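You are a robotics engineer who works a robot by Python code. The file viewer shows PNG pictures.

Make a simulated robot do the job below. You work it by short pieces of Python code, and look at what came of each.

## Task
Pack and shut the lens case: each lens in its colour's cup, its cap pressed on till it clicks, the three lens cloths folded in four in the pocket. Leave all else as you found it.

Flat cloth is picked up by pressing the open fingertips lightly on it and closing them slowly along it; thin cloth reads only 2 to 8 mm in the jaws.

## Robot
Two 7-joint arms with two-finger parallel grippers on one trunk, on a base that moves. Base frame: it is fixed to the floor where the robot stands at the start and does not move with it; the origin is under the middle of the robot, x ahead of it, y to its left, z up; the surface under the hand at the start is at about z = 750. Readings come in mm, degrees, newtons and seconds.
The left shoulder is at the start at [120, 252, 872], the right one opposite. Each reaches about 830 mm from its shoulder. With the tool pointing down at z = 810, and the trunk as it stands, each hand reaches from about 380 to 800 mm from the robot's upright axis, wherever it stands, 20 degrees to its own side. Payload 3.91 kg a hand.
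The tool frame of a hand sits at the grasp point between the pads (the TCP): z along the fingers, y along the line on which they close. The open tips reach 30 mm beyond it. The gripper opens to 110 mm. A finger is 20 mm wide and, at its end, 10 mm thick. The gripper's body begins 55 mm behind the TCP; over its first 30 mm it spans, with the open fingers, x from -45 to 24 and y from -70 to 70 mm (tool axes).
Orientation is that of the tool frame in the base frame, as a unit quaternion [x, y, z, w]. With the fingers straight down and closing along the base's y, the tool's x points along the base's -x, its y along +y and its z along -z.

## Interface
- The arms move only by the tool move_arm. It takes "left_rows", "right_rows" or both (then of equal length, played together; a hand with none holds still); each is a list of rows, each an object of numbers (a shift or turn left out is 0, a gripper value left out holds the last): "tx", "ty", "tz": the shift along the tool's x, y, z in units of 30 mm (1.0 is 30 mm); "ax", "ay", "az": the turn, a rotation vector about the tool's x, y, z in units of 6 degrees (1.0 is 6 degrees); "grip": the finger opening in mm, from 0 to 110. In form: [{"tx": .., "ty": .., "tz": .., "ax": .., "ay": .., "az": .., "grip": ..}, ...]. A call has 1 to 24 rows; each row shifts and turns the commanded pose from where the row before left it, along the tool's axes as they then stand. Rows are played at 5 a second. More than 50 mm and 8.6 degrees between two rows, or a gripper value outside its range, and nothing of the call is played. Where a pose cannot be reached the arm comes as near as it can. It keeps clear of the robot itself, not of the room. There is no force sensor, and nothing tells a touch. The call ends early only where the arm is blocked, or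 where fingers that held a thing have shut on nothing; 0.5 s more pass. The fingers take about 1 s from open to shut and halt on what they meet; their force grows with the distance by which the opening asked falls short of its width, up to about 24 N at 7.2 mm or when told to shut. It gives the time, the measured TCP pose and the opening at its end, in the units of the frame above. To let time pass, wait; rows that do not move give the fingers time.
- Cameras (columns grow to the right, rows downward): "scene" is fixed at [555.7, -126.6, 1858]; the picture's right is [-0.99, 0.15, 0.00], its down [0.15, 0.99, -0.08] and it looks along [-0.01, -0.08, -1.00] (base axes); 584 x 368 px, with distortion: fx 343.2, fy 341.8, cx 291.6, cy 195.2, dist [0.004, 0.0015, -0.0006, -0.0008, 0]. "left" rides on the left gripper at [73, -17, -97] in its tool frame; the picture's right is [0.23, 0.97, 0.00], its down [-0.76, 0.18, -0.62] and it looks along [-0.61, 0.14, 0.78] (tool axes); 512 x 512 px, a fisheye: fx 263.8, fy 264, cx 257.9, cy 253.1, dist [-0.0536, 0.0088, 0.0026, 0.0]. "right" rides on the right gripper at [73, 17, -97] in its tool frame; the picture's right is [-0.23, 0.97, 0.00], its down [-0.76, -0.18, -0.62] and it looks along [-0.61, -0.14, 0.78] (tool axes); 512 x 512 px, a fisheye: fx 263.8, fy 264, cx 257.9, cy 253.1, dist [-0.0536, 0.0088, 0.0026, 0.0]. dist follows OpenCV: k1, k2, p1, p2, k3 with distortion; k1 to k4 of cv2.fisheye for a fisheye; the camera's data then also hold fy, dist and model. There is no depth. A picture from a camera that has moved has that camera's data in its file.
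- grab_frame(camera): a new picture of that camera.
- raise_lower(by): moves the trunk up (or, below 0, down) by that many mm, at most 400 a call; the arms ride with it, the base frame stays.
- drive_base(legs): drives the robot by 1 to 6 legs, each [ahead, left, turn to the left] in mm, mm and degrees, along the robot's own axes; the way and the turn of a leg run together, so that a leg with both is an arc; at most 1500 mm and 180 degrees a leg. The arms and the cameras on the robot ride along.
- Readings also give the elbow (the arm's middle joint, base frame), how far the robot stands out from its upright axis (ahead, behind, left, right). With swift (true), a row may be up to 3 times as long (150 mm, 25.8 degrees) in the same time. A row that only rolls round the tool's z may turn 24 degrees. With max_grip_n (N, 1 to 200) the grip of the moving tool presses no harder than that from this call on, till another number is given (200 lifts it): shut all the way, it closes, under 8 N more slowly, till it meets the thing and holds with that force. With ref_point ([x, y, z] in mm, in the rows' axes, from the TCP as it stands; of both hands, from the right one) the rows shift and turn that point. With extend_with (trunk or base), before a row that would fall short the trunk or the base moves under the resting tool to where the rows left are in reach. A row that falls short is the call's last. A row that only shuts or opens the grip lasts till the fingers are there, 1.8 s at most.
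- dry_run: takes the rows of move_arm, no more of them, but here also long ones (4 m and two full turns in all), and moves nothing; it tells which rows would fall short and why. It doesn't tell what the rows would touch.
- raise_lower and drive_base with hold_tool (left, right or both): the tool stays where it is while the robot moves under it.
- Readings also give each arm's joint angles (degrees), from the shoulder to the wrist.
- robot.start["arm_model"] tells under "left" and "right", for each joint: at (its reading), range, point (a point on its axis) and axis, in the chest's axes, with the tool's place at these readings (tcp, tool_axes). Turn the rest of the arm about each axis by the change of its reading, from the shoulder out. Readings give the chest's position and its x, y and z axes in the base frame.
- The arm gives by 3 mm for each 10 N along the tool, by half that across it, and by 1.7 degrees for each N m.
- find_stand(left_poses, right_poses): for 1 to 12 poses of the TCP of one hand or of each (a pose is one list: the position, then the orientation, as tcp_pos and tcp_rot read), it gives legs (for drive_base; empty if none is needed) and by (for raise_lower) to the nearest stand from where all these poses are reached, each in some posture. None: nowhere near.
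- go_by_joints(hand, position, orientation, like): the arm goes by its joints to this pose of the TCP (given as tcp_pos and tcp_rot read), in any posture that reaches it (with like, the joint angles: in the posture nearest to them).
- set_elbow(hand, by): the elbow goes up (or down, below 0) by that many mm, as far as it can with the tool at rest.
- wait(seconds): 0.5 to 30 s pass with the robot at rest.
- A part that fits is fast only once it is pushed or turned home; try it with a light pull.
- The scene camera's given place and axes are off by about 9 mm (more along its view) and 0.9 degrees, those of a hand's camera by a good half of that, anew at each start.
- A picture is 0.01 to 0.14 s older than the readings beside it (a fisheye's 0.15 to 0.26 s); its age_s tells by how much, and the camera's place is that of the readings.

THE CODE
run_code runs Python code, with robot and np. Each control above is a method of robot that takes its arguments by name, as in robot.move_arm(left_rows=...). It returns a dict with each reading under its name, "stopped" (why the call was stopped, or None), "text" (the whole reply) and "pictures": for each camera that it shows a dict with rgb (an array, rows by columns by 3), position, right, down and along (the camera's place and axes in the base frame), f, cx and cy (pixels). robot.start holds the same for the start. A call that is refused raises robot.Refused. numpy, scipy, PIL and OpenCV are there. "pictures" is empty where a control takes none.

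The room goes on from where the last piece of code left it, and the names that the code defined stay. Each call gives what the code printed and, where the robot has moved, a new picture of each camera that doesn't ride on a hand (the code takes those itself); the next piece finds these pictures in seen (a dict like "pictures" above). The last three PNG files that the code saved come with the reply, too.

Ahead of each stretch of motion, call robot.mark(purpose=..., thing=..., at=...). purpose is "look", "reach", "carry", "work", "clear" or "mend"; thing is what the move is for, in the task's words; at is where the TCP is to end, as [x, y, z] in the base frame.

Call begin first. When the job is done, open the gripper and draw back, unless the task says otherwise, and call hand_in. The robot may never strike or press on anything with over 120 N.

Request:
begin()

```text
The code runs in /workdir/runs/start0.
t: 0.0
left_tcp_pos: [576.8, 60.4, 905.9]
left_tcp_rot: [0.002, 1.0, 0.001, -0.003]
left_grip_width: 110.0
left_joint angles: [157.2, 15.1, -87.4, 74.9, -68.7, 104.6, -117.1]
left_elbow: [419.0, 310.0, 1009.8]
right_tcp_pos: [438.4, -434.6, 983.8]
right_tcp_rot: [-0.005, 1.0, 0.001, 0.002]
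right_grip_width: 110.0
right_joint angles: [44.9, 134.1, 13.7, 95.6, 136.1, -97.7, 13.1]
right_elbow: [140.0, -485.9, 1110.2]
trunk travel left (down, up): [-138.0, 377.0]
robot x, y, heading: [-1.2, 0.2, -0.2]
stands out: [630.0, 320.0, 380.0, 560.0]
chest position: [105.4, 0.2, 885.5]
chest axes: [[0.7347, 0.0, -0.6784], [0.0, 1.0, 0.0], [0.6784, 0.0, 0.7347]]
at 0 s; pictures: scene
```

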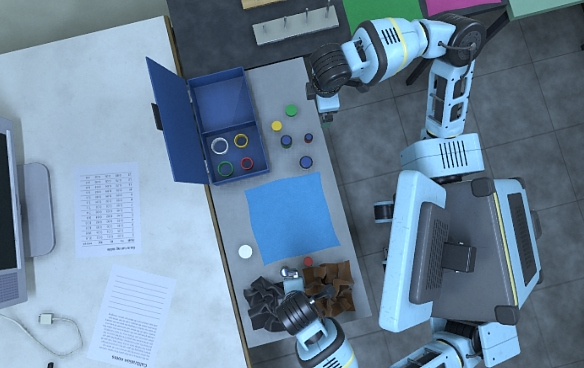

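```python
from PIL import Image
import cv2, json
print(robot.start.keys())
for k,v in robot.start.items():
    if k not in ('pictures',): print(k, v)
def save(p,name,scale=1,crop=None):
    im=Image.fromarray(p['rgb'] if isinstance(p,dict) else p)
    if crop: im=im.crop(crop)
    if scale!=1: im=im.resize((int(im.width*scale),int(im.height*scale)),Image.LANCZOS)
    im.save(name)
sc=robot.grab_frame(camera='scene'); print(sc.keys())
S=sc['pictures']['scene']; print({k:v for k,v in S.items() if k!='rgb'})
L=robot.grab_frame(camera='left')['pictures']['left']
R=robot.grab_frame(camera='right')['pictures']['right']
print({k:v for k,v in L.items() if k!='rgb'})
save(S,'s.png',4,(130,40,400,350)); save(L,'l.png',2); save(R,'r.png',2)
```

```text
dict_keys(['stopped', 'text', 't', 'left_tcp_pos', 'left_tcp_rot', 'left_grip_width', 'left_joint angles', 'left_elbow', 'right_tcp_pos', 'right_tcp_rot', 'right_grip_width', 'right_joint angles', 'right_elbow', 'trunk travel left (down, up)', 'robot x, y, heading', 'stands out', 'chest position', 'chest axes', 'pictures', 'arm_model'])
stopped None
text t: 0.0
left_tcp_pos: [576.8, 60.4, 905.9]
left_tcp_rot: [0.002, 1.0, 0.001, -0.003]
left_grip_width: 110.0
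left_joint angles: [157.2, 15.1, -87.4, 74.9, -68.7, 104.6, -117.1]
left_elbow: [419.0, 310.0, 1009.8]
right_tcp_pos: [438.4, -434.6, 983.8]
right_tcp_rot: [-0.005, 1.0, 0.001, 0.002]
right_grip_width: 110.0
right_joint angles: [44.9, 134.1, 13.7, 95.6, 136.1, -97.7, 13.1]
right_elbow: [140.0, -485.9, 1110.2]
trunk travel left (down, up): [-138.0, 377.0]
robot x, y, heading: [-1.2, 0.2, -0.2]
stands out: [630.0, 320.0, 380.0, 560.0]
chest position: [105.4, 0.2, 885.5]
chest axes: [[0.7347, 0.0, -0.6784], [0.0, 1.0, 0.0], [0.6784, 0.0, 0.7347]]
t 0.0
left_tcp_pos [576.8, 60.4, 905.9]
left_tcp_rot [0.002, 1.0, 0.001, -0.003]
left_grip_width 110.0
left_joint angles [157.2, 15.1, -87.4, 74.9, -68.7, 104.6, -117.1]
left_elbow [419.0, 310.0, 1009.8]
right_tcp_pos [438.4, -434.6, 983.8]
right_tcp_rot [-0.005, 1.0, 0.001, 0.002]
right_grip_width 110.0
right_joint angles [44.9, 134.1, 13.7, 95.6, 136.1, -97.7, 13.1]
right_elbow [140.0, -485.9, 1110.2]
trunk travel left (down, up) [-138.0, 377.0]
robot x, y, heading [-1.2, 0.2, -0.2]
stands out [630.0, 320.0, 380.0, 560.0]
chest position [105.4, 0.2, 885.5]
chest axes [[0.7347, 0.0, -0.6784], [0.0, 1.0, 0.0], [0.6784, 0.0, 0.7347]]
arm_model {'left': {'at': [157.17, 15.14, -87.44, 74.89, -68.67, 104.57, -117.14], 'range': [[-66.0, 170.0], [-23.0, 147.0], [-147.0, 147.0], [2.0, 144.0], [-164.0, 164.0], [-115.0, 115.0], [-172.0, 172.0]], 'point': [[20.0, 182.0, 0.0], [20.0, 252.0, 0.0], [57.4, 278.1, 88.8], [146.5, 310.0, 303.8], [172.1, 240.3, 374.8], [204.7, 60.0, 475.3], [241.7, 60.1, 434.6]], 'axis': [[0.0, -1.0, 0.0], [-0.9216, 0.0, 0.388], [-0.3746, -0.2612, -0.8896], [0.9252, -0.0431, -0.3769], [-0.1557, 0.8629, -0.4808], [0.6587, 0.4534, 0.6004], [-0.6733, -0.001, 0.7394]], 'slides': [False, False, False, False, False, False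, False], 'tcp': [332.6, 60.2, 334.8], 'tool_axes': [[-0.7394, 0.0032, -0.6732], [0.0017, 1.0, 0.0029], [0.6733, 0.001, -0.7394]]}, 'right': {'at': [44.91, 134.1, 13.7, 95.6, 136.06, -97.71, 13.11], 'range': [[-66.0, 170.0], [-23.0, 147.0], [-147.0, 147.0], [2.0, 144.0], [-164.0, 164.0], [-115.0, 115.0], [-172.0, 172.0]], 'point': [[20.0, -182.0, 0.0], [20.0, -252.0, 0.0], [-29.1, -323.7, 49.2], [-126.5, -486.0, 188.2], [-79.2, -484.0, 279.5], [48.9, -435.0, 437.1], [86.3, -434.9, 396.8]], 'axis': [[0.0, -1.0, 0.0], [-0.7082, 0.0, -0.706], [-0.4914, -0.7181, 0.4929], [-0.6603, 0.6761, 0.3268], [0.6132, 0.2342, 0.7544], [0.1746, -0.9716, 0.1597], [0.6812, 0.0021, -0.7321]], 'slides': [False, False, False, False, False, False, False], 'tcp': [178.3, -434.6, 297.9], 'tool_axes': [[-0.7321, -0.01, -0.6811], [-0.0087, 0.9999, -0.0053], [0.6812, 0.0021, -0.7321]]}}
dict_keys(['stopped', 'text', 'taken', 'pictures'])
{'position': array([ 555.7, -126.6, 1858. ]), 'right': array([-0.9888,  0.1494,  0.    ]), 'down': array([ 0.1489,  0.9855, -0.0808]), 'along': array([-0.0121, -0.0799, -0.9967]), 'f': 343.2, 'cx': 291.6, 'cy': 195.2, 'fy': 341.8, 'dist': array([ 0.004 ,  0.0015, -0.0006, -0.0008,  0.    ]), 'model': 'radial', 'age_s': 0.07}
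{'position': array([ 504.7,   43. , 1003. ]), 'right': array([-0.2234,  0.9748,  0.0018]), 'down': array([0.7657, 0.1743, 0.6192]), 'along': array([ 0.6032,  0.1397, -0.7853]), 'f': 263.8, 'cx': 257.9, 'cy': 253.1, 'fy': 264.0, 'dist': array([-0.0536,  0.0088,  0.0026,  0.    ]), 'model': 'fisheye', 'age_s': 0.234}
at 0 s; pictures: s.png, l.png, r.png
```

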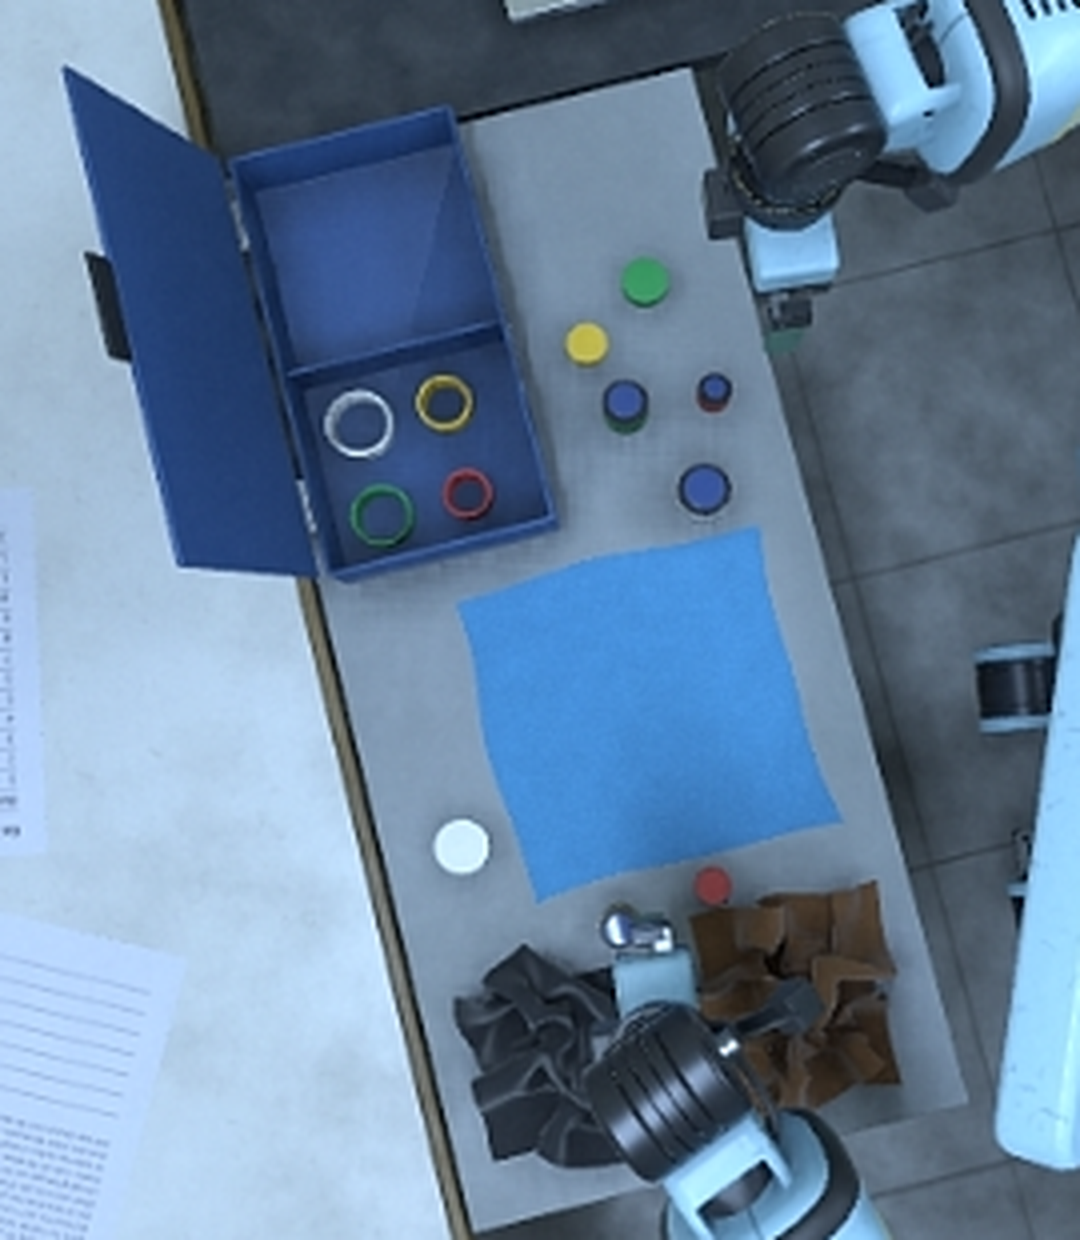

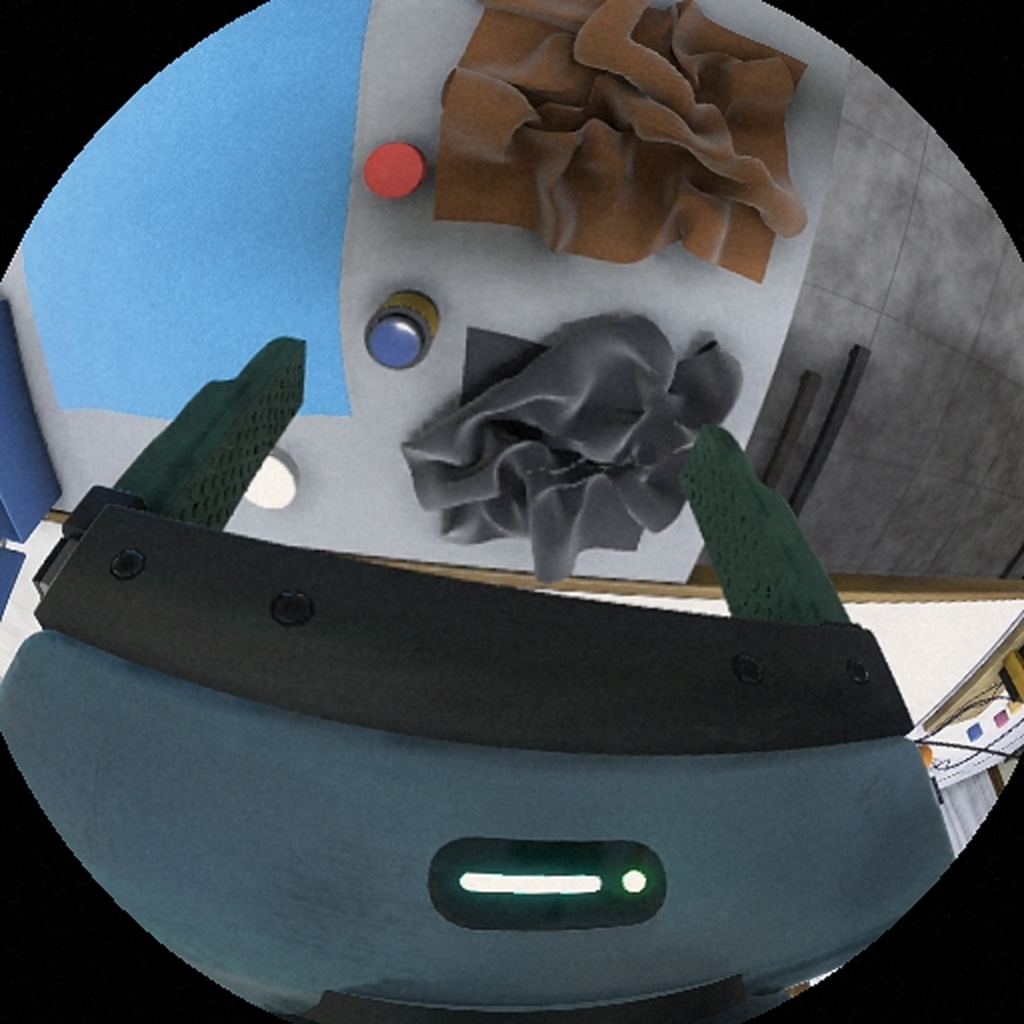

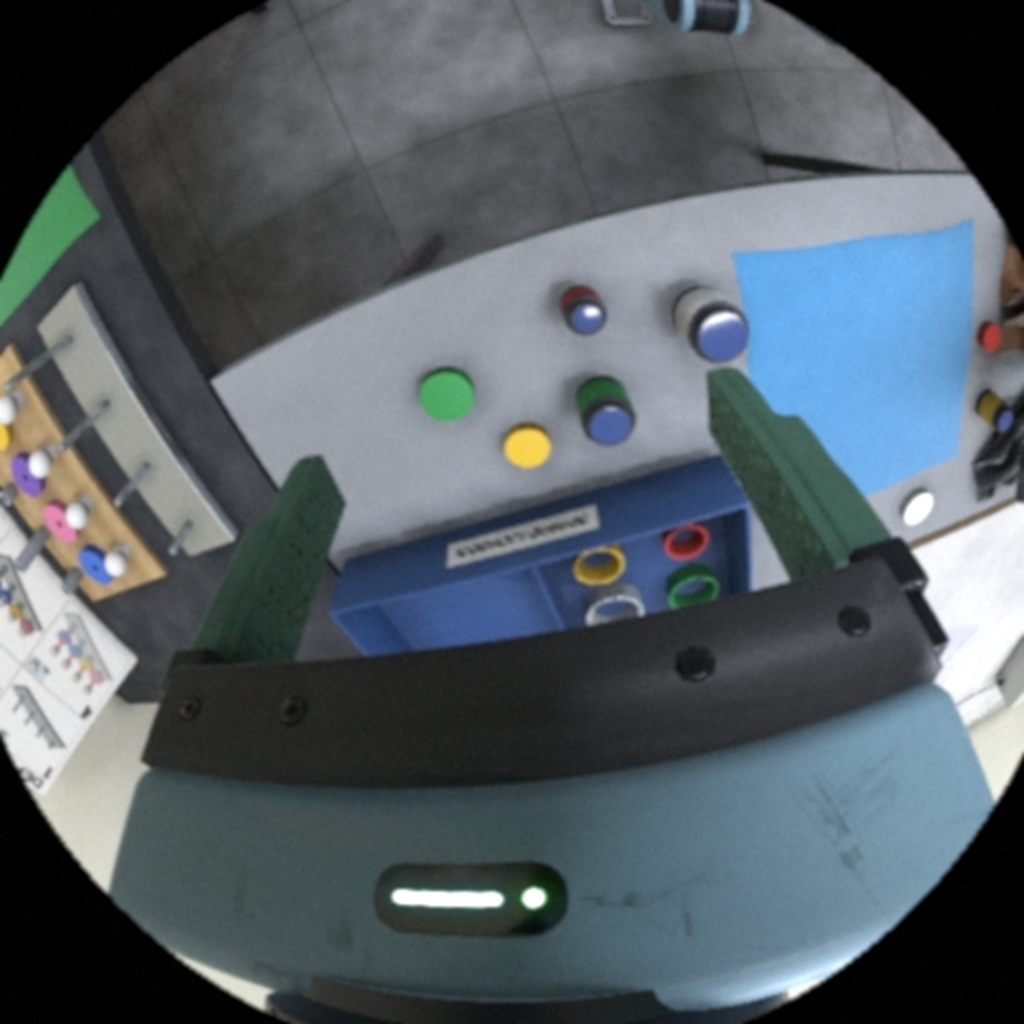

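```python
from scipy.spatial.transform import Rotation as Rot
from PIL import ImageDraw
def proj(p,P):
    P=np.asarray(P,float); sh=P.shape[:-1]; P=P.reshape(-1,3)-p['position']
    x=P@p['right']; y=P@p['down']; z=P@p['along']
    if p.get('model')=='fisheye':
        r=np.hypot(x,y); th=np.arctan2(r,z); k=p['dist']
        td=th*(1+k[0]*th**2+k[1]*th**4+k[2]*th**6+k[3]*th**8)
        s=td/np.maximum(r,1e-9); u=x*s; v=y*s
    else:
        a=x/z;b=y/z;r2=a*a+b*b;k1,k2,p1,p2,k3=p['dist']
        f=1+k1*r2+k2*r2**2+k3*r2**3
        u=a*f+2*p1*a*b+p2*(r2+2*a*a); v=b*f+p1*(r2+2*b*b)+2*p2*a*b
    return np.stack([u*p['f']+p['cx'],v*p['fy']+p['cy']],-1).reshape(sh+(2,))
def ray(p,uv):
    u=(uv[0]-p['cx'])/p['f']; v=(uv[1]-p['cy'])/p['fy']
    if p.get('model')=='fisheye':
        td=np.hypot(u,v); th=td; k=p['dist']
        for i in range(20): th=td/(1+k[0]*th**2+k[1]*th**4+k[2]*th**6+k[3]*th**8)
        s=np.sin(th)/max(td,1e-9); d=np.array([u*s,v*s,np.cos(th)])
    else:
        K=np.array([[p['f'],0,p['cx']],[0,p['fy'],p['cy']],[0,0,1]])
        a=cv2.undistortPoints(np.array([[uv]],float),K,np.array(p['dist'],float))[0,0]
        d=np.array([a[0],a[1],1.]); d/=np.linalg.norm(d)
    return d[0]*p['right']+d[1]*p['down']+d[2]*p['along']
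def hit(p,uv,z):
    d=ray(p,uv); return p['position']+d*(z-p['position'][2])/d[2]
def tri(*obs):
    A=np.zeros((3,3));b=np.zeros(3)
    for p,uv in obs:
        d=ray(p,uv);M=np.eye(3)-np.outer(d,d);A+=M;b+=M@p['position']
    X=np.linalg.solve(A,b)
    return X.round(1),[ (proj(p,X)-uv).round(1) for p,uv in obs]
def ortho(p,z,x0,x1,y0,y1,s=2,grid=50,name=None,marks=None):
    # image up = +x, image left = +y
    xs=x1-(np.arange(int((x1-x0)*s))+.5)/s; ys=y1-(np.arange(int((y1-y0)*s))+.5)/s
    X,Y=np.meshgrid(xs,ys,indexing='ij')
    uv=proj(p,np.stack([X,Y,np.full_like(X,z)],-1)).astype(np.float32)
    im=cv2.remap(p['rgb'],uv[...,0],uv[...,1],cv2.INTER_CUBIC)
    raw=im.copy()
    I=Image.fromarray(im); D=ImageDraw.Draw(I,'RGBA')
    if grid:
        for x in range(int(np.ceil(x0/grid))*grid,int(x1)+1,grid):
            D.line([(0,(x1-x)*s),(I.width,(x1-x)*s)],fill=(255,255,0,70)); D.text((2,(x1-x)*s),str(x),fill=(255,0,0))
        for y in range(int(np.ceil(y0/grid))*grid,int(y1)+1,grid):
            D.line([((y1-y)*s,0),((y1-y)*s,I.height)],fill=(255,255,0,70)); D.text(((y1-y)*s+2,2),str(y),fill=(255,0,0))
    for m in marks or []:
        cx,cy=(y1-m[1])*s,(x1-m[0])*s
        r=m[2]*s if len(m)>2 else 3
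        D.ellipse([cx-r,cy-r,cx+r,cy+r],outline=(255,0,255,255))
    if name: I.save(name)
    return raw
S0,L0,R0=S,L,R
ortho(S,750,330,950,-620,300,1.4,name='s.png')
ortho(L,750,330,800,-250,300,2,name='l.png')
ortho(R,750,330,850,-620,50,1.8,name='r.png')
```

```text
at 0 s; pictures: s.png, l.png, r.png
```

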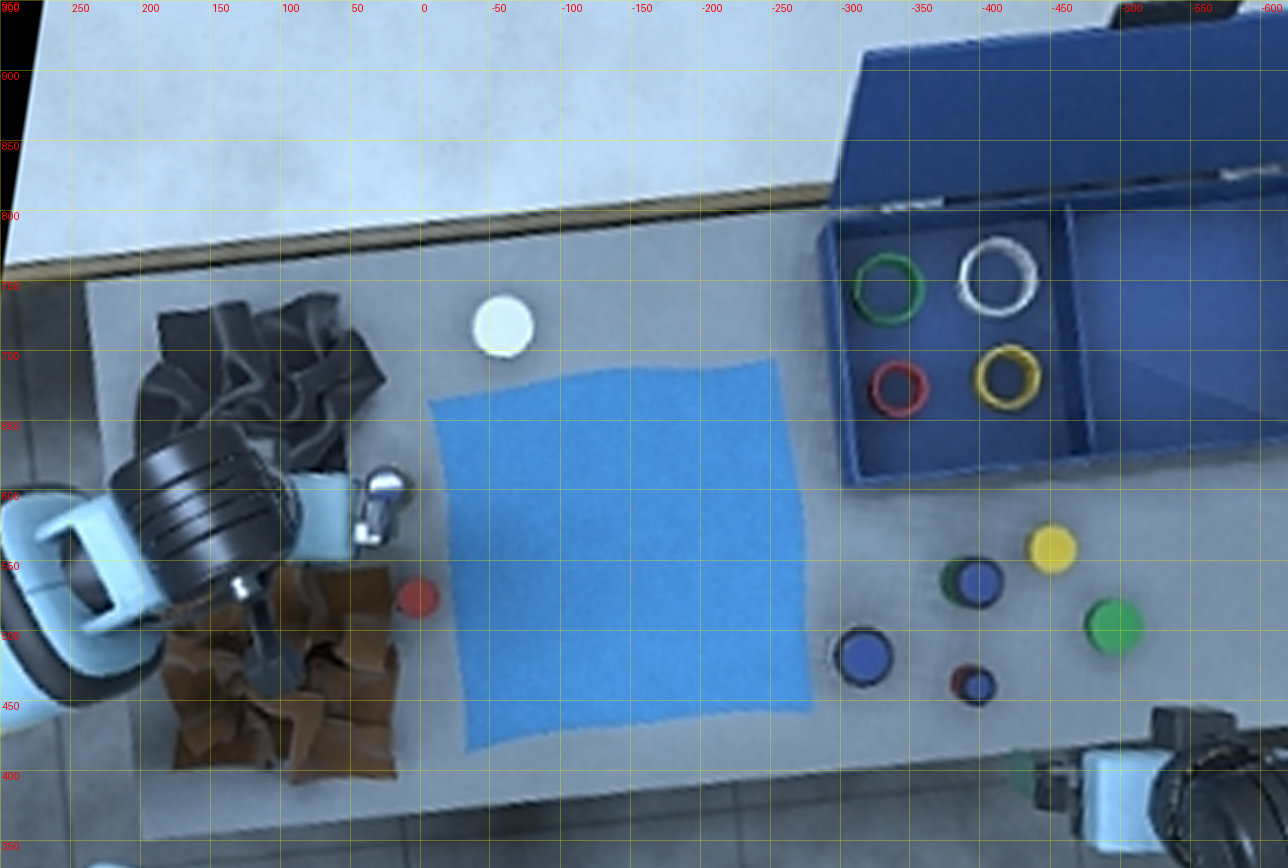

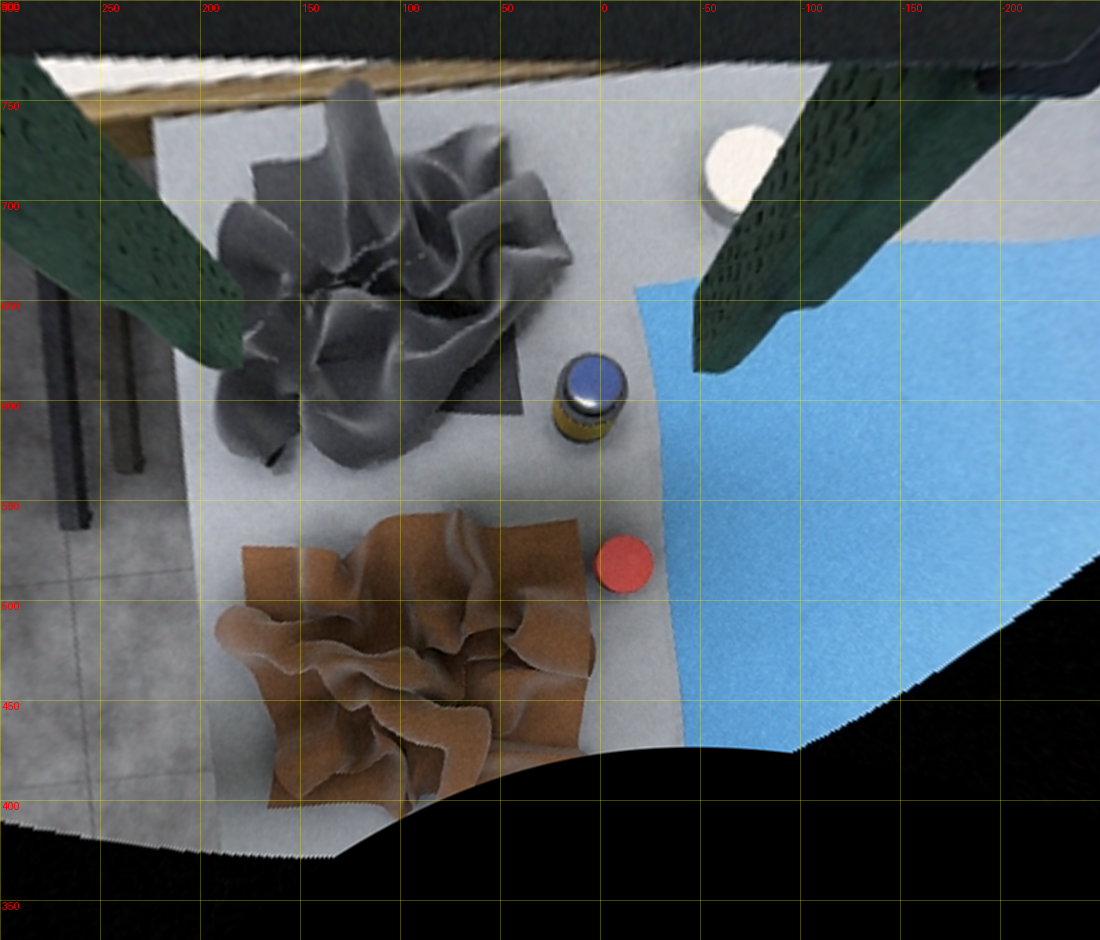

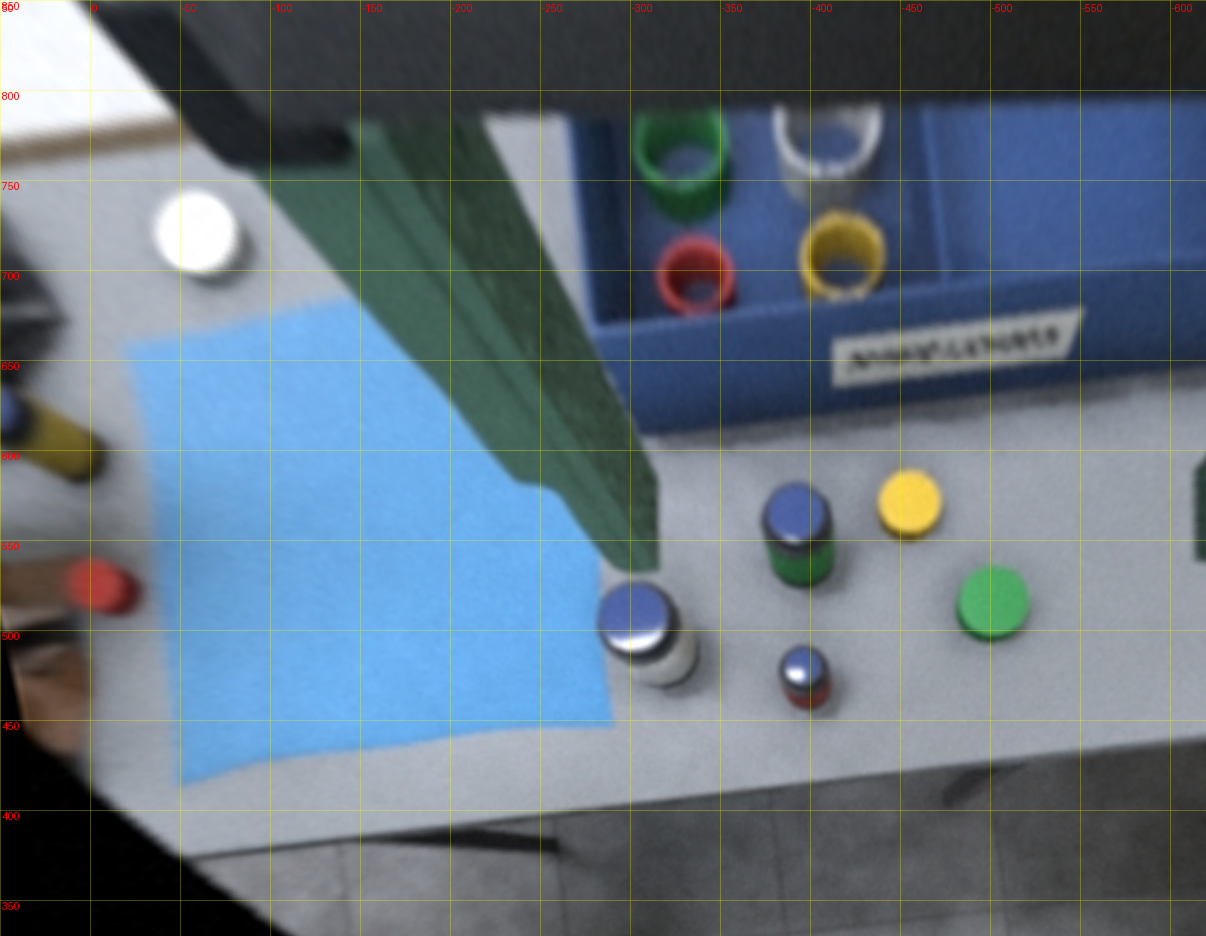

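```python
ST=robot.start
def pose(h,st=None):
    st=st or ST
    return np.array(st[h+'_tcp_pos'],float),Rot.from_quat(st[h+'_tcp_rot'])
for h,p in (('left',L0),('right',R0)):
    P,Q=pose(h)
    print(h,Q.inv().apply(p['position']-P).round(1),[Q.inv().apply(p[k]).round(4) for k in('right','down','along')])
def overlay(p,pts,name,crop,scale):
    im=Image.fromarray(p['rgb']).crop(crop); im=im.resize((im.width*scale,im.height*scale),Image.BICUBIC)
    D=ImageDraw.Draw(im)
    for P in pts:
        u,v=proj(p,P); u=(u+.5-crop[0])*scale; v=(v+.5-crop[1])*scale
        D.ellipse([u-2,v-2,u+2,v+2],outline=(255,0,0))
    if name: im.save(name)
    return im
for h,p,n in (('left',L0,'l.png'),('right',R0,'r.png')):
    P,Q=pose(h)
    pts=[P+Q.apply([x,y,z]) for x in(-10,10) for y in(-55,55) for z in (30,15,0,-15,-30)]+[P+Q.apply([x,y,30]) for x in(-10,10) for y in(-65,65)]
    overlay(p,pts,n,(40,140,480,350),3)
save(S0,'s.png',6,(135,45,290,195))
```

```text
left [ 72.6 -17.5 -96.7] [array([0.2273, 0.9739, 0.0015]), array([-0.7613,  0.1786, -0.6234]), array([-0.6073,  0.1406,  0.7819])]
right [ 74.   17.2 -97.5] [array([-2.279e-01,  9.737e-01,  2.000e-04]), array([-0.7609, -0.178 , -0.6242]), array([-0.6077, -0.1425,  0.7813])]
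at 0 s; pictures: l.png, r.png, s.png
```

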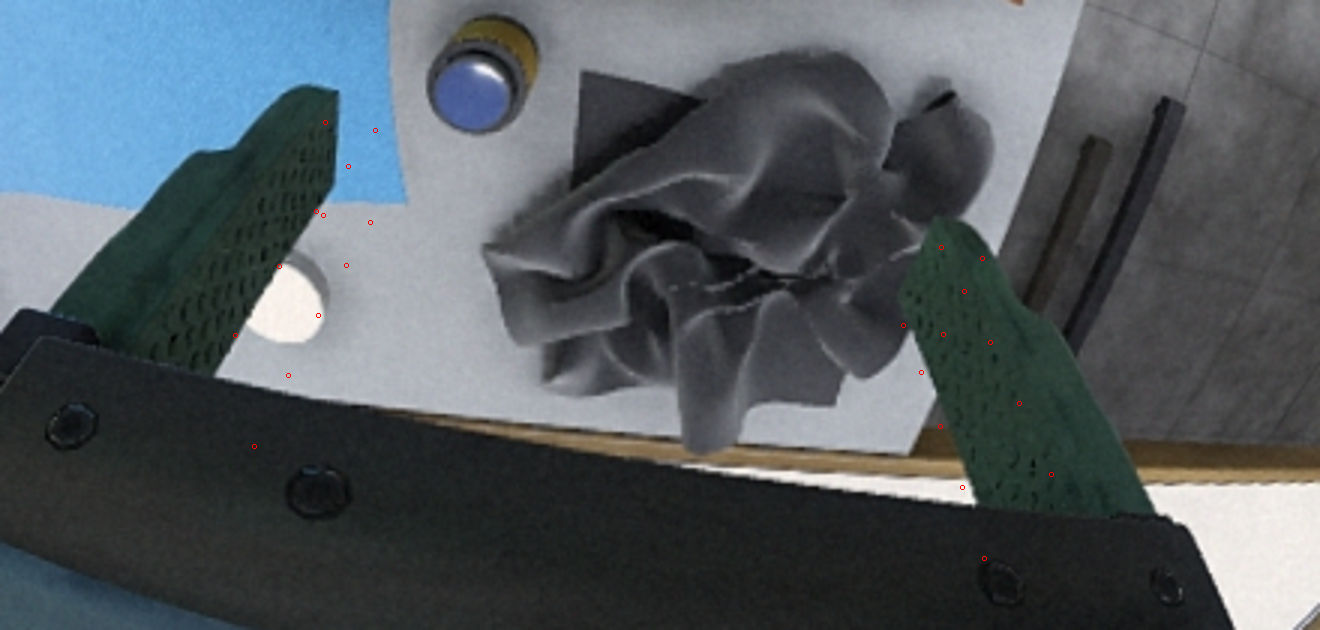

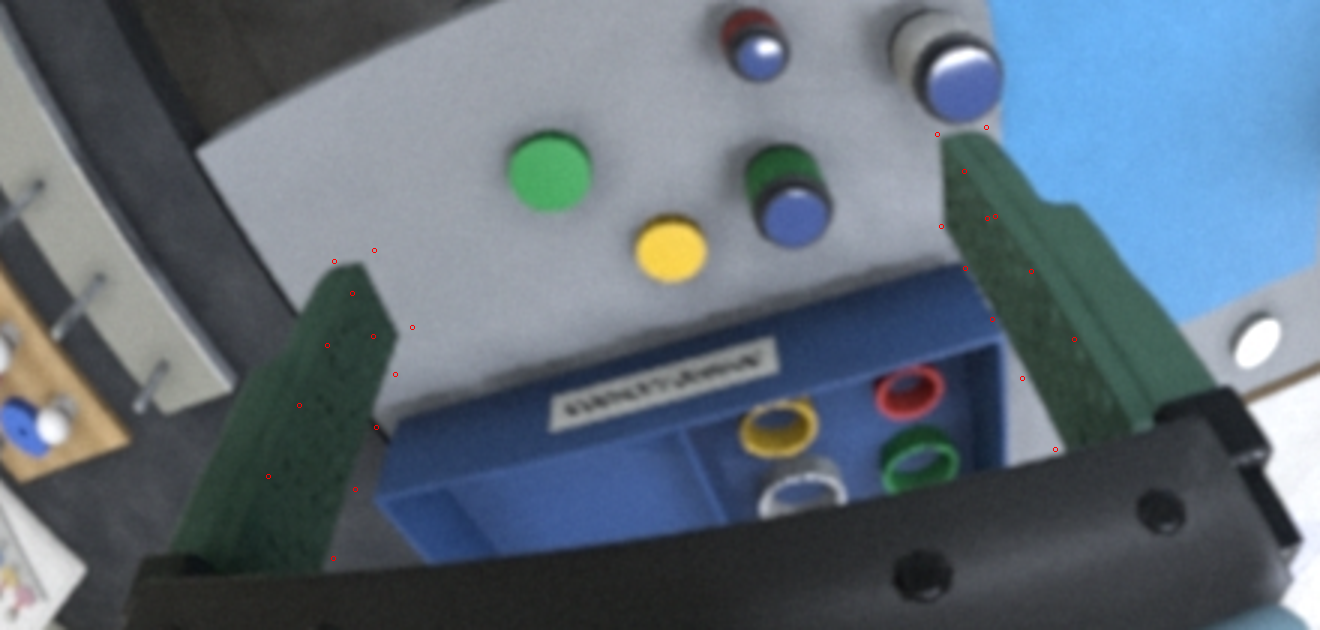

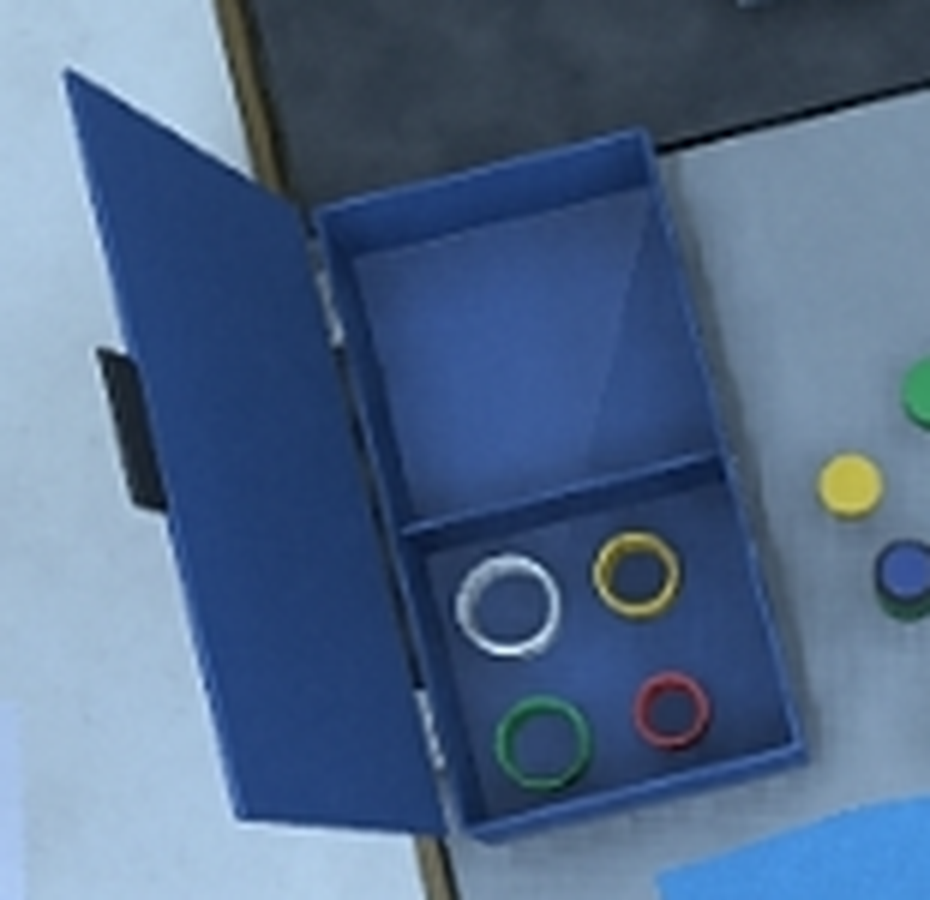

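```python
from scipy.optimize import least_squares
NOM={'left':(np.array([73,-17,-97.]),np.array([[0.2273,0.9739,0.0],[-0.761,0.178,-0.624],[-0.6075,0.1415,0.7816]])),
     'right':(np.array([73,17,-97.]),np.array([[-0.2275,0.9738,0.0],[-0.761,-0.178,-0.624],[-0.6075,-0.1415,0.7816]]))}
for h in NOM:
    U,_,V=np.linalg.svd(NOM[h][1]); NOM[h]=(NOM[h][0],U@V)
CAL={'left':np.zeros(6),'right':np.zeros(6)}
INTR={k:L0[k] for k in('f','fy','cx','cy','dist','model')}
def toolcam(h,c=None):
    c=CAL[h] if c is None else c
    A=Rot.from_rotvec(np.radians(c[3:])).apply(NOM[h][1])
    return dict(INTR,position=NOM[h][0]+c[:3],right=A[0],down=A[1],along=A[2])
def camtool(h,p):
    # tool pose implied by the told camera pose
    M=np.array([p['right'],p['down'],p['along']]); U,_,V=np.linalg.svd(M); M=U@V
    Q=Rot.from_matrix(M.T@NOM[h][1]); return p['position']-Q.apply(NOM[h][0]),Q
def fix(h,p,c=None):
    P,Q=camtool(h,p); t=toolcam(h,c)
    return dict(p,position=P+Q.apply(t['position']),right=Q.apply(t['right']),down=Q.apply(t['down']),along=Q.apply(t['along']),P=P,Q=Q)
def c3(u,v,crop=(40,140),s=3): return np.array([u/s+crop[0]-.5,v/s+crop[1]-.5])
FO={'left':[([10,-55,30],c3(339,91)),([-10,-55,30],c3(334,186)),([10,55,30],c3(930,219)),([-10,55,30],c3(898,296))],
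    'right':[([10,-55,30],c3(362,263)),([-10,-55,30],c3(399,335)),([10,55,30],c3(941,137)),([-10,55,30],c3(945,228))]}
for h in FO:
    def res(c): 
        t=toolcam(h,c); return np.r_[np.concatenate([proj(t,X)-uv for X,uv in FO[h]])/0.7,c[:3]/3.,c[3:]/0.35]
    r=least_squares(res,np.zeros(6)); CAL[h]=r.x; print(h,r.x.round(2),r.fun.round(1))
print(camtool('left',L0)[0],camtool('right',R0)[0])
Lf,Rf=fix('left',L0),fix('right',R0)
ortho(Lf,750,330,800,-250,300,2,name='l.png')
ortho(Rf,750,330,850,-620,50,1.8,name='r.png')
```

```text
left [-7.79  5.4   3.49 -0.01 -0.24 -0.31] [ 0.3 -0.2  0.7  1.1  1.5 -1.9 -2.2  1.3 -2.6  1.8  1.2 -0.  -0.7 -0.9]
right [-0.63  0.73  4.33 -0.23 -0.07  0.24] [-0.5 -2.   1.   1.3 -0.4 -0.5 -0.1  1.2 -0.2  0.2  1.4 -0.7 -0.2  0.7]
[577.15610531  59.766118   905.5525265 ] [ 437.37242084 -434.46019161  984.28936409]
at 0 s; pictures: l.png, r.png
```

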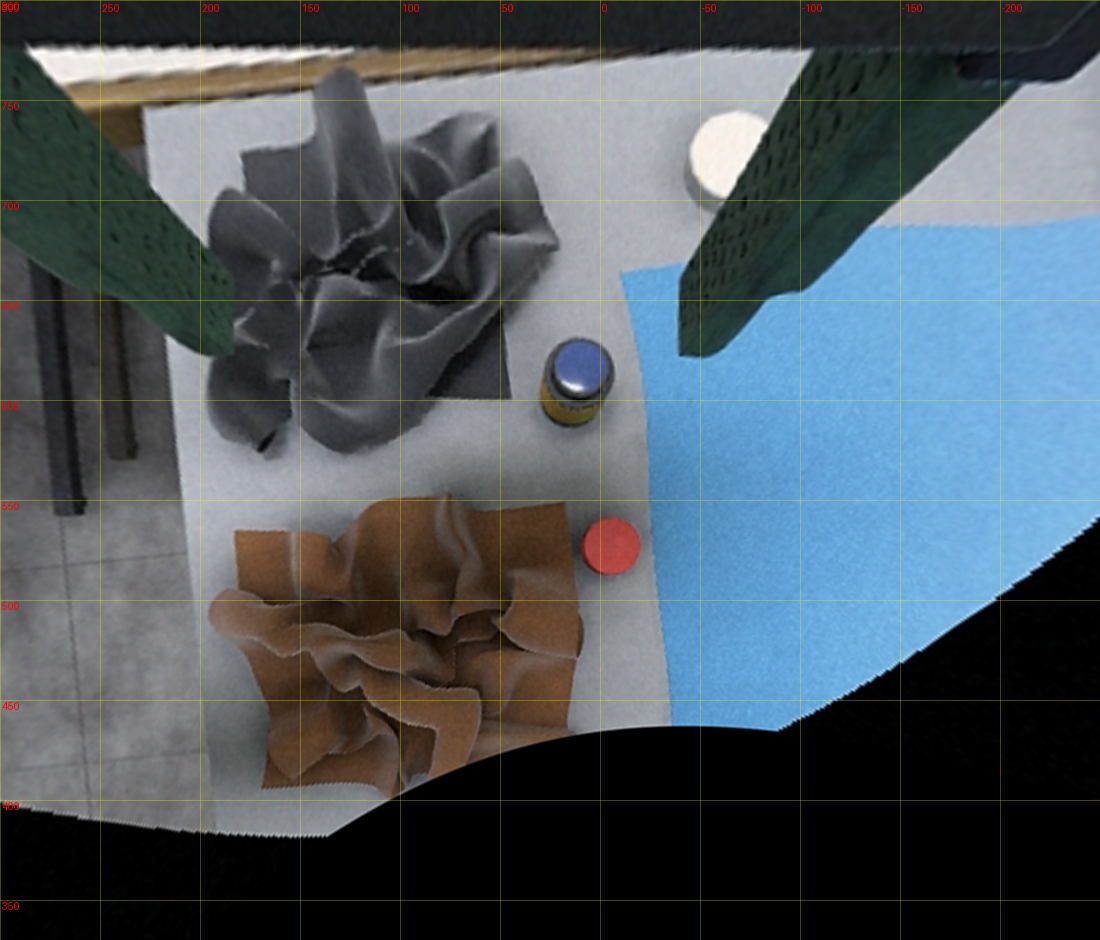

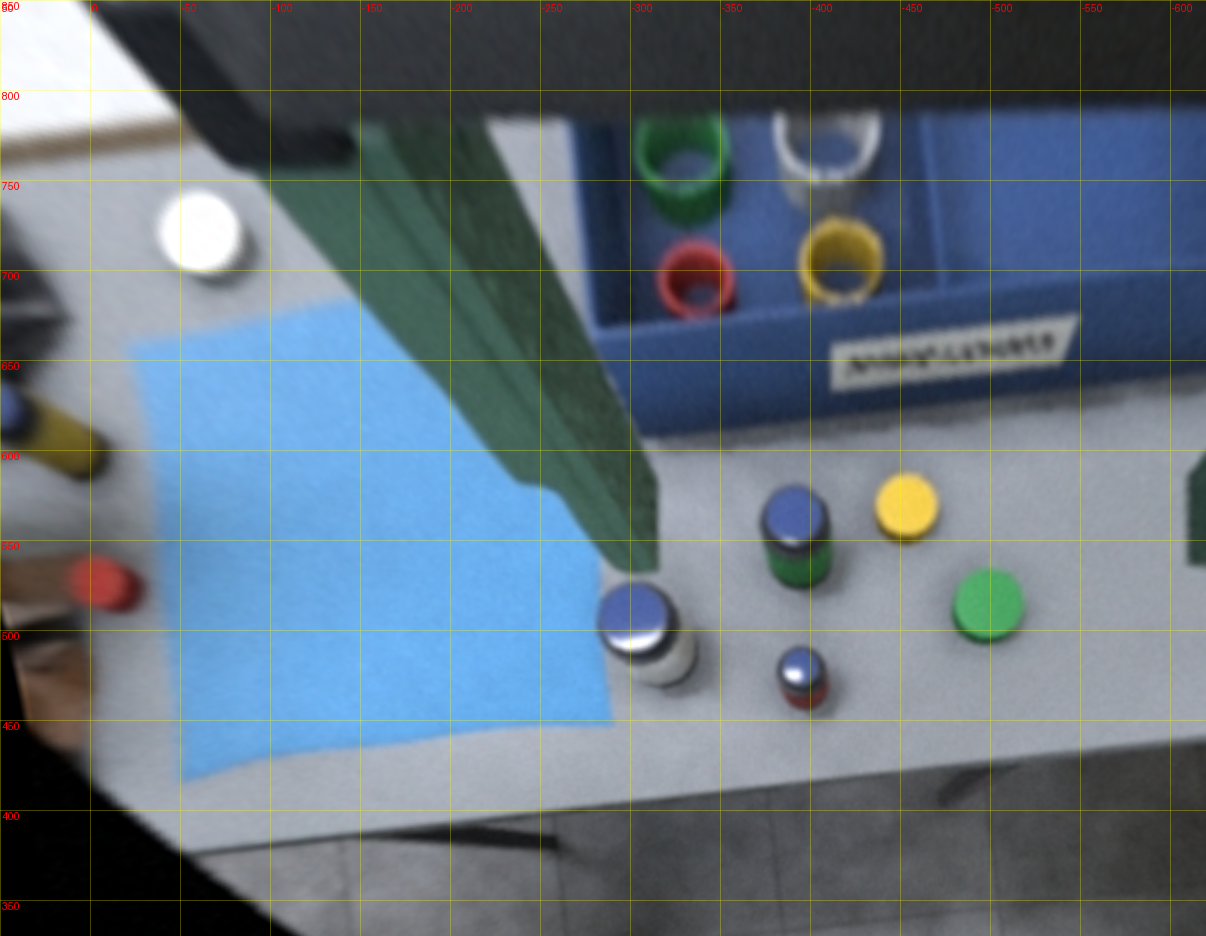

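```python
from scipy.spatial.transform import Slerp
from scipy.ndimage import gaussian_filter1d
DOWN=Rot.from_quat([0,1,0,0])
def yaw(a,pitch=0,roll=0):
    # pitch>0: fingers lean ahead (tips point forward); roll>0: tips point to the left
    return Rot.from_euler('z',a,degrees=True)*Rot.from_euler('y',-pitch,degrees=True)*Rot.from_euler('x',roll,degrees=True)*DOWN
CMD={h:pose(h) for h in('left','right')}
GR={'left':110.,'right':110.}
def rows_from(h,poses,start=None):
    P,Q=start or CMD[h]; rows=[]
    for p,q,g in poses:
        t=Q.inv().apply(np.asarray(p,float)-P)/30; a=np.degrees((Q.inv()*q).as_rotvec())/6
        r=dict(tx=float(t[0]),ty=float(t[1]),tz=float(t[2]),ax=float(a[0]),ay=float(a[1]),az=float(a[2]))
        if g is not None: r['grip']=float(np.clip(g,0,110))
        rows.append(r); P,Q=np.asarray(p,float),q
    return rows
def dense(h,wps,rnd=25,start=None):
    # wps: list of (pos, rot or None, grip or None); returns dense path with rounded corners
    P,Q=start or CMD[h]; g=GR[h]; Ps=[P];Qs=[Q];Gs=[g]
    for w in wps:
        w=list(w)+[None]*(3-len(w))
        Ps.append(np.array(w[0],float)); Qs.append(w[1] if w[1] is not None else Qs[-1]); Gs.append(w[2] if w[2] is not None else Gs[-1])
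    d=[max(np.linalg.norm(Ps[i+1]-Ps[i]),np.degrees((Qs[i].inv()*Qs[i+1]).magnitude())*5.9,1e-3) for i in range(len(Ps)-1)]
    s=np.r_[0,np.cumsum(d)]; n=max(int(s[-1]),20); u=np.linspace(0,s[-1],n+1)
    X=np.stack([np.interp(u,s,np.array(Ps)[:,k]) for k in range(3)],1)
    if rnd and len(Ps)>2:
        m=min(int(rnd*2),n); Xp=np.r_[2*X[0]-X[m:0:-1],X,2*X[-1]-X[-2:-m-2:-1]]
        X=gaussian_filter1d(Xp,rnd/2.,axis=0,truncate=4,mode='nearest')[m:-m]; X[0]=Ps[0]; X[-1]=Ps[-1]
    sl=Slerp(s,Rot.concatenate(Qs))
    return u,X,sl,(s,Gs)
def prof(n):
    w=np.ones(n)
    if n>=3: w[0]=w[-1]=.5
    if n>=6: w[0]=.4;w[1]=.8;w[-1]=.3;w[-2]=.7
    return np.cumsum(w)/w.sum()
def nrows(Ltot,v):
    n=1
    while np.diff(np.r_[0,prof(n)]).max()*Ltot>v: n+=1
    return n
def sample(D,n,h):
    u,X,sl,(s,Gs)=D; out=[]; last=GR[h]
    for f in prof(n):
        t=min(f*u[-1],u[-1]); i=min(np.searchsorted(s,t-1e-9),len(s)-1); g=Gs[max(i,1)]
        out.append((np.array([np.interp(t,u,X[:,k]) for k in range(3)]),sl(min(t,s[-1])),g if g!=last else None)); last=g
    return out
LAST=None
def play(left=None,right=None,dry=False,quiet=False,**kw):
    global LAST
    PS={h:p for h,p in(('left',left),('right',right)) if p}
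    n=max(len(p) for p in PS.values())
    for h in PS: PS[h]=list(PS[h])+[(PS[h][-1][0],PS[h][-1][1],None)]*(n-len(PS[h]))
    if dry:
        r=robot.dry_run(**{h+'_rows':rows_from(h,p[:24]) for h,p in PS.items()}); print(r['text']); return r
    for i in range(0,n,24):
        r=robot.move_arm(**{h+'_rows':rows_from(h,p[i:i+24]) for h,p in PS.items()},**kw); LAST=r
        for h,p in PS.items():
            seg=p[i:i+24]; CMD[h]=(np.array(seg[-1][0],float),seg[-1][1])
            for w in seg:
                if w[2] is not None: GR[h]=w[2]
        if r['stopped']:
            print('STOPPED',r['text'])
            for h in PS: CMD[h]=pose(h,r)
            break
    if not quiet:
        for h in PS:
            P,Q=pose(h,r); print(h,'t=%.1f'%r['t'],P,'err',(P-CMD[h][0]).round(1),np.degrees((Q*CMD[h][1].inv()).as_rotvec()).round(1),'grip',r[h+'_grip_width'],'J',r[h+'_joint angles'])
    return r
def go(left=None,right=None,v=42,rnd=25,dry=False,**kw):
    Ds={h:dense(h,w,rnd) for h,w in(('left',left),('right',right)) if w}
    n=max(nrows(D[0][-1],v) for D in Ds.values())
    return play(**{h:sample(D,n,h) for h,D in Ds.items()},dry=dry,**kw)
def grip(h,g,**kw):
    return play(**{h:[(CMD[h][0],CMD[h][1],g)]},**kw)
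PICS=[]
def pic(h):
    p=robot.grab_frame(camera=h)['pictures'][h]
    if h=='scene': return p
    PICS.append((h,p,LAST)); return fix(h,p)
CY=5.4
robot.mark(purpose='reach',thing='white lens',at=[487,-316,810])
go(right=[([485,-316,865],yaw(CY),70)],dry=True)
r=go(right=[([485,-316,865],yaw(CY),70)]); print(r['text'])
R1=pic('right'); save(R1,'r.png',2); ortho(R1,750,380,750,-560,-100,2.5,name='l.png')
```

```text
every row is in reach
right t=1.7 [ 485.1 -315.7  864.6] err [ 0.1  0.3 -0.4] [ 0.  -0.  -0.2] grip 70.0 J [22.5, 133.5, 31.8, 110.8, 129.5, -80.2, 32.0]
t: 1.7
left_tcp_pos: [576.8, 60.4, 906.0]
left_tcp_rot: [0.002, 1.0, 0.001, -0.003]
left_grip_width: 110.0
left_joint angles: [157.3, 15.1, -87.4, 74.8, -68.6, 104.7, -117.1]
left_elbow: [419.1, 309.9, 1009.1]
right_tcp_pos: [485.1, -315.7, 864.6]
right_tcp_rot: [-0.045, 0.999, 0.0, 0.0]
right_grip_width: 70.0
right_joint angles: [22.5, 133.5, 31.8, 110.8, 129.5, -80.2, 32.0]
right_elbow: [228.1, -483.0, 1088.0]
right joints allow a turn about the tool's z of: [150.0, -210.0]
trunk travel left (down, up): [-138.0, 377.0]
robot x, y, heading: [-1.2, 0.2, -0.2]
stands out: [630.0, 320.0, 380.0, 560.0]
chest position: [105.5, -0.2, 884.8]
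chest axes: [[0.7342, 0.0, -0.679], [0.0001, 1.0, 0.0], [0.679, 0.0, 0.7342]]
at 2 s; pictures: scene, r.png, l.png
```

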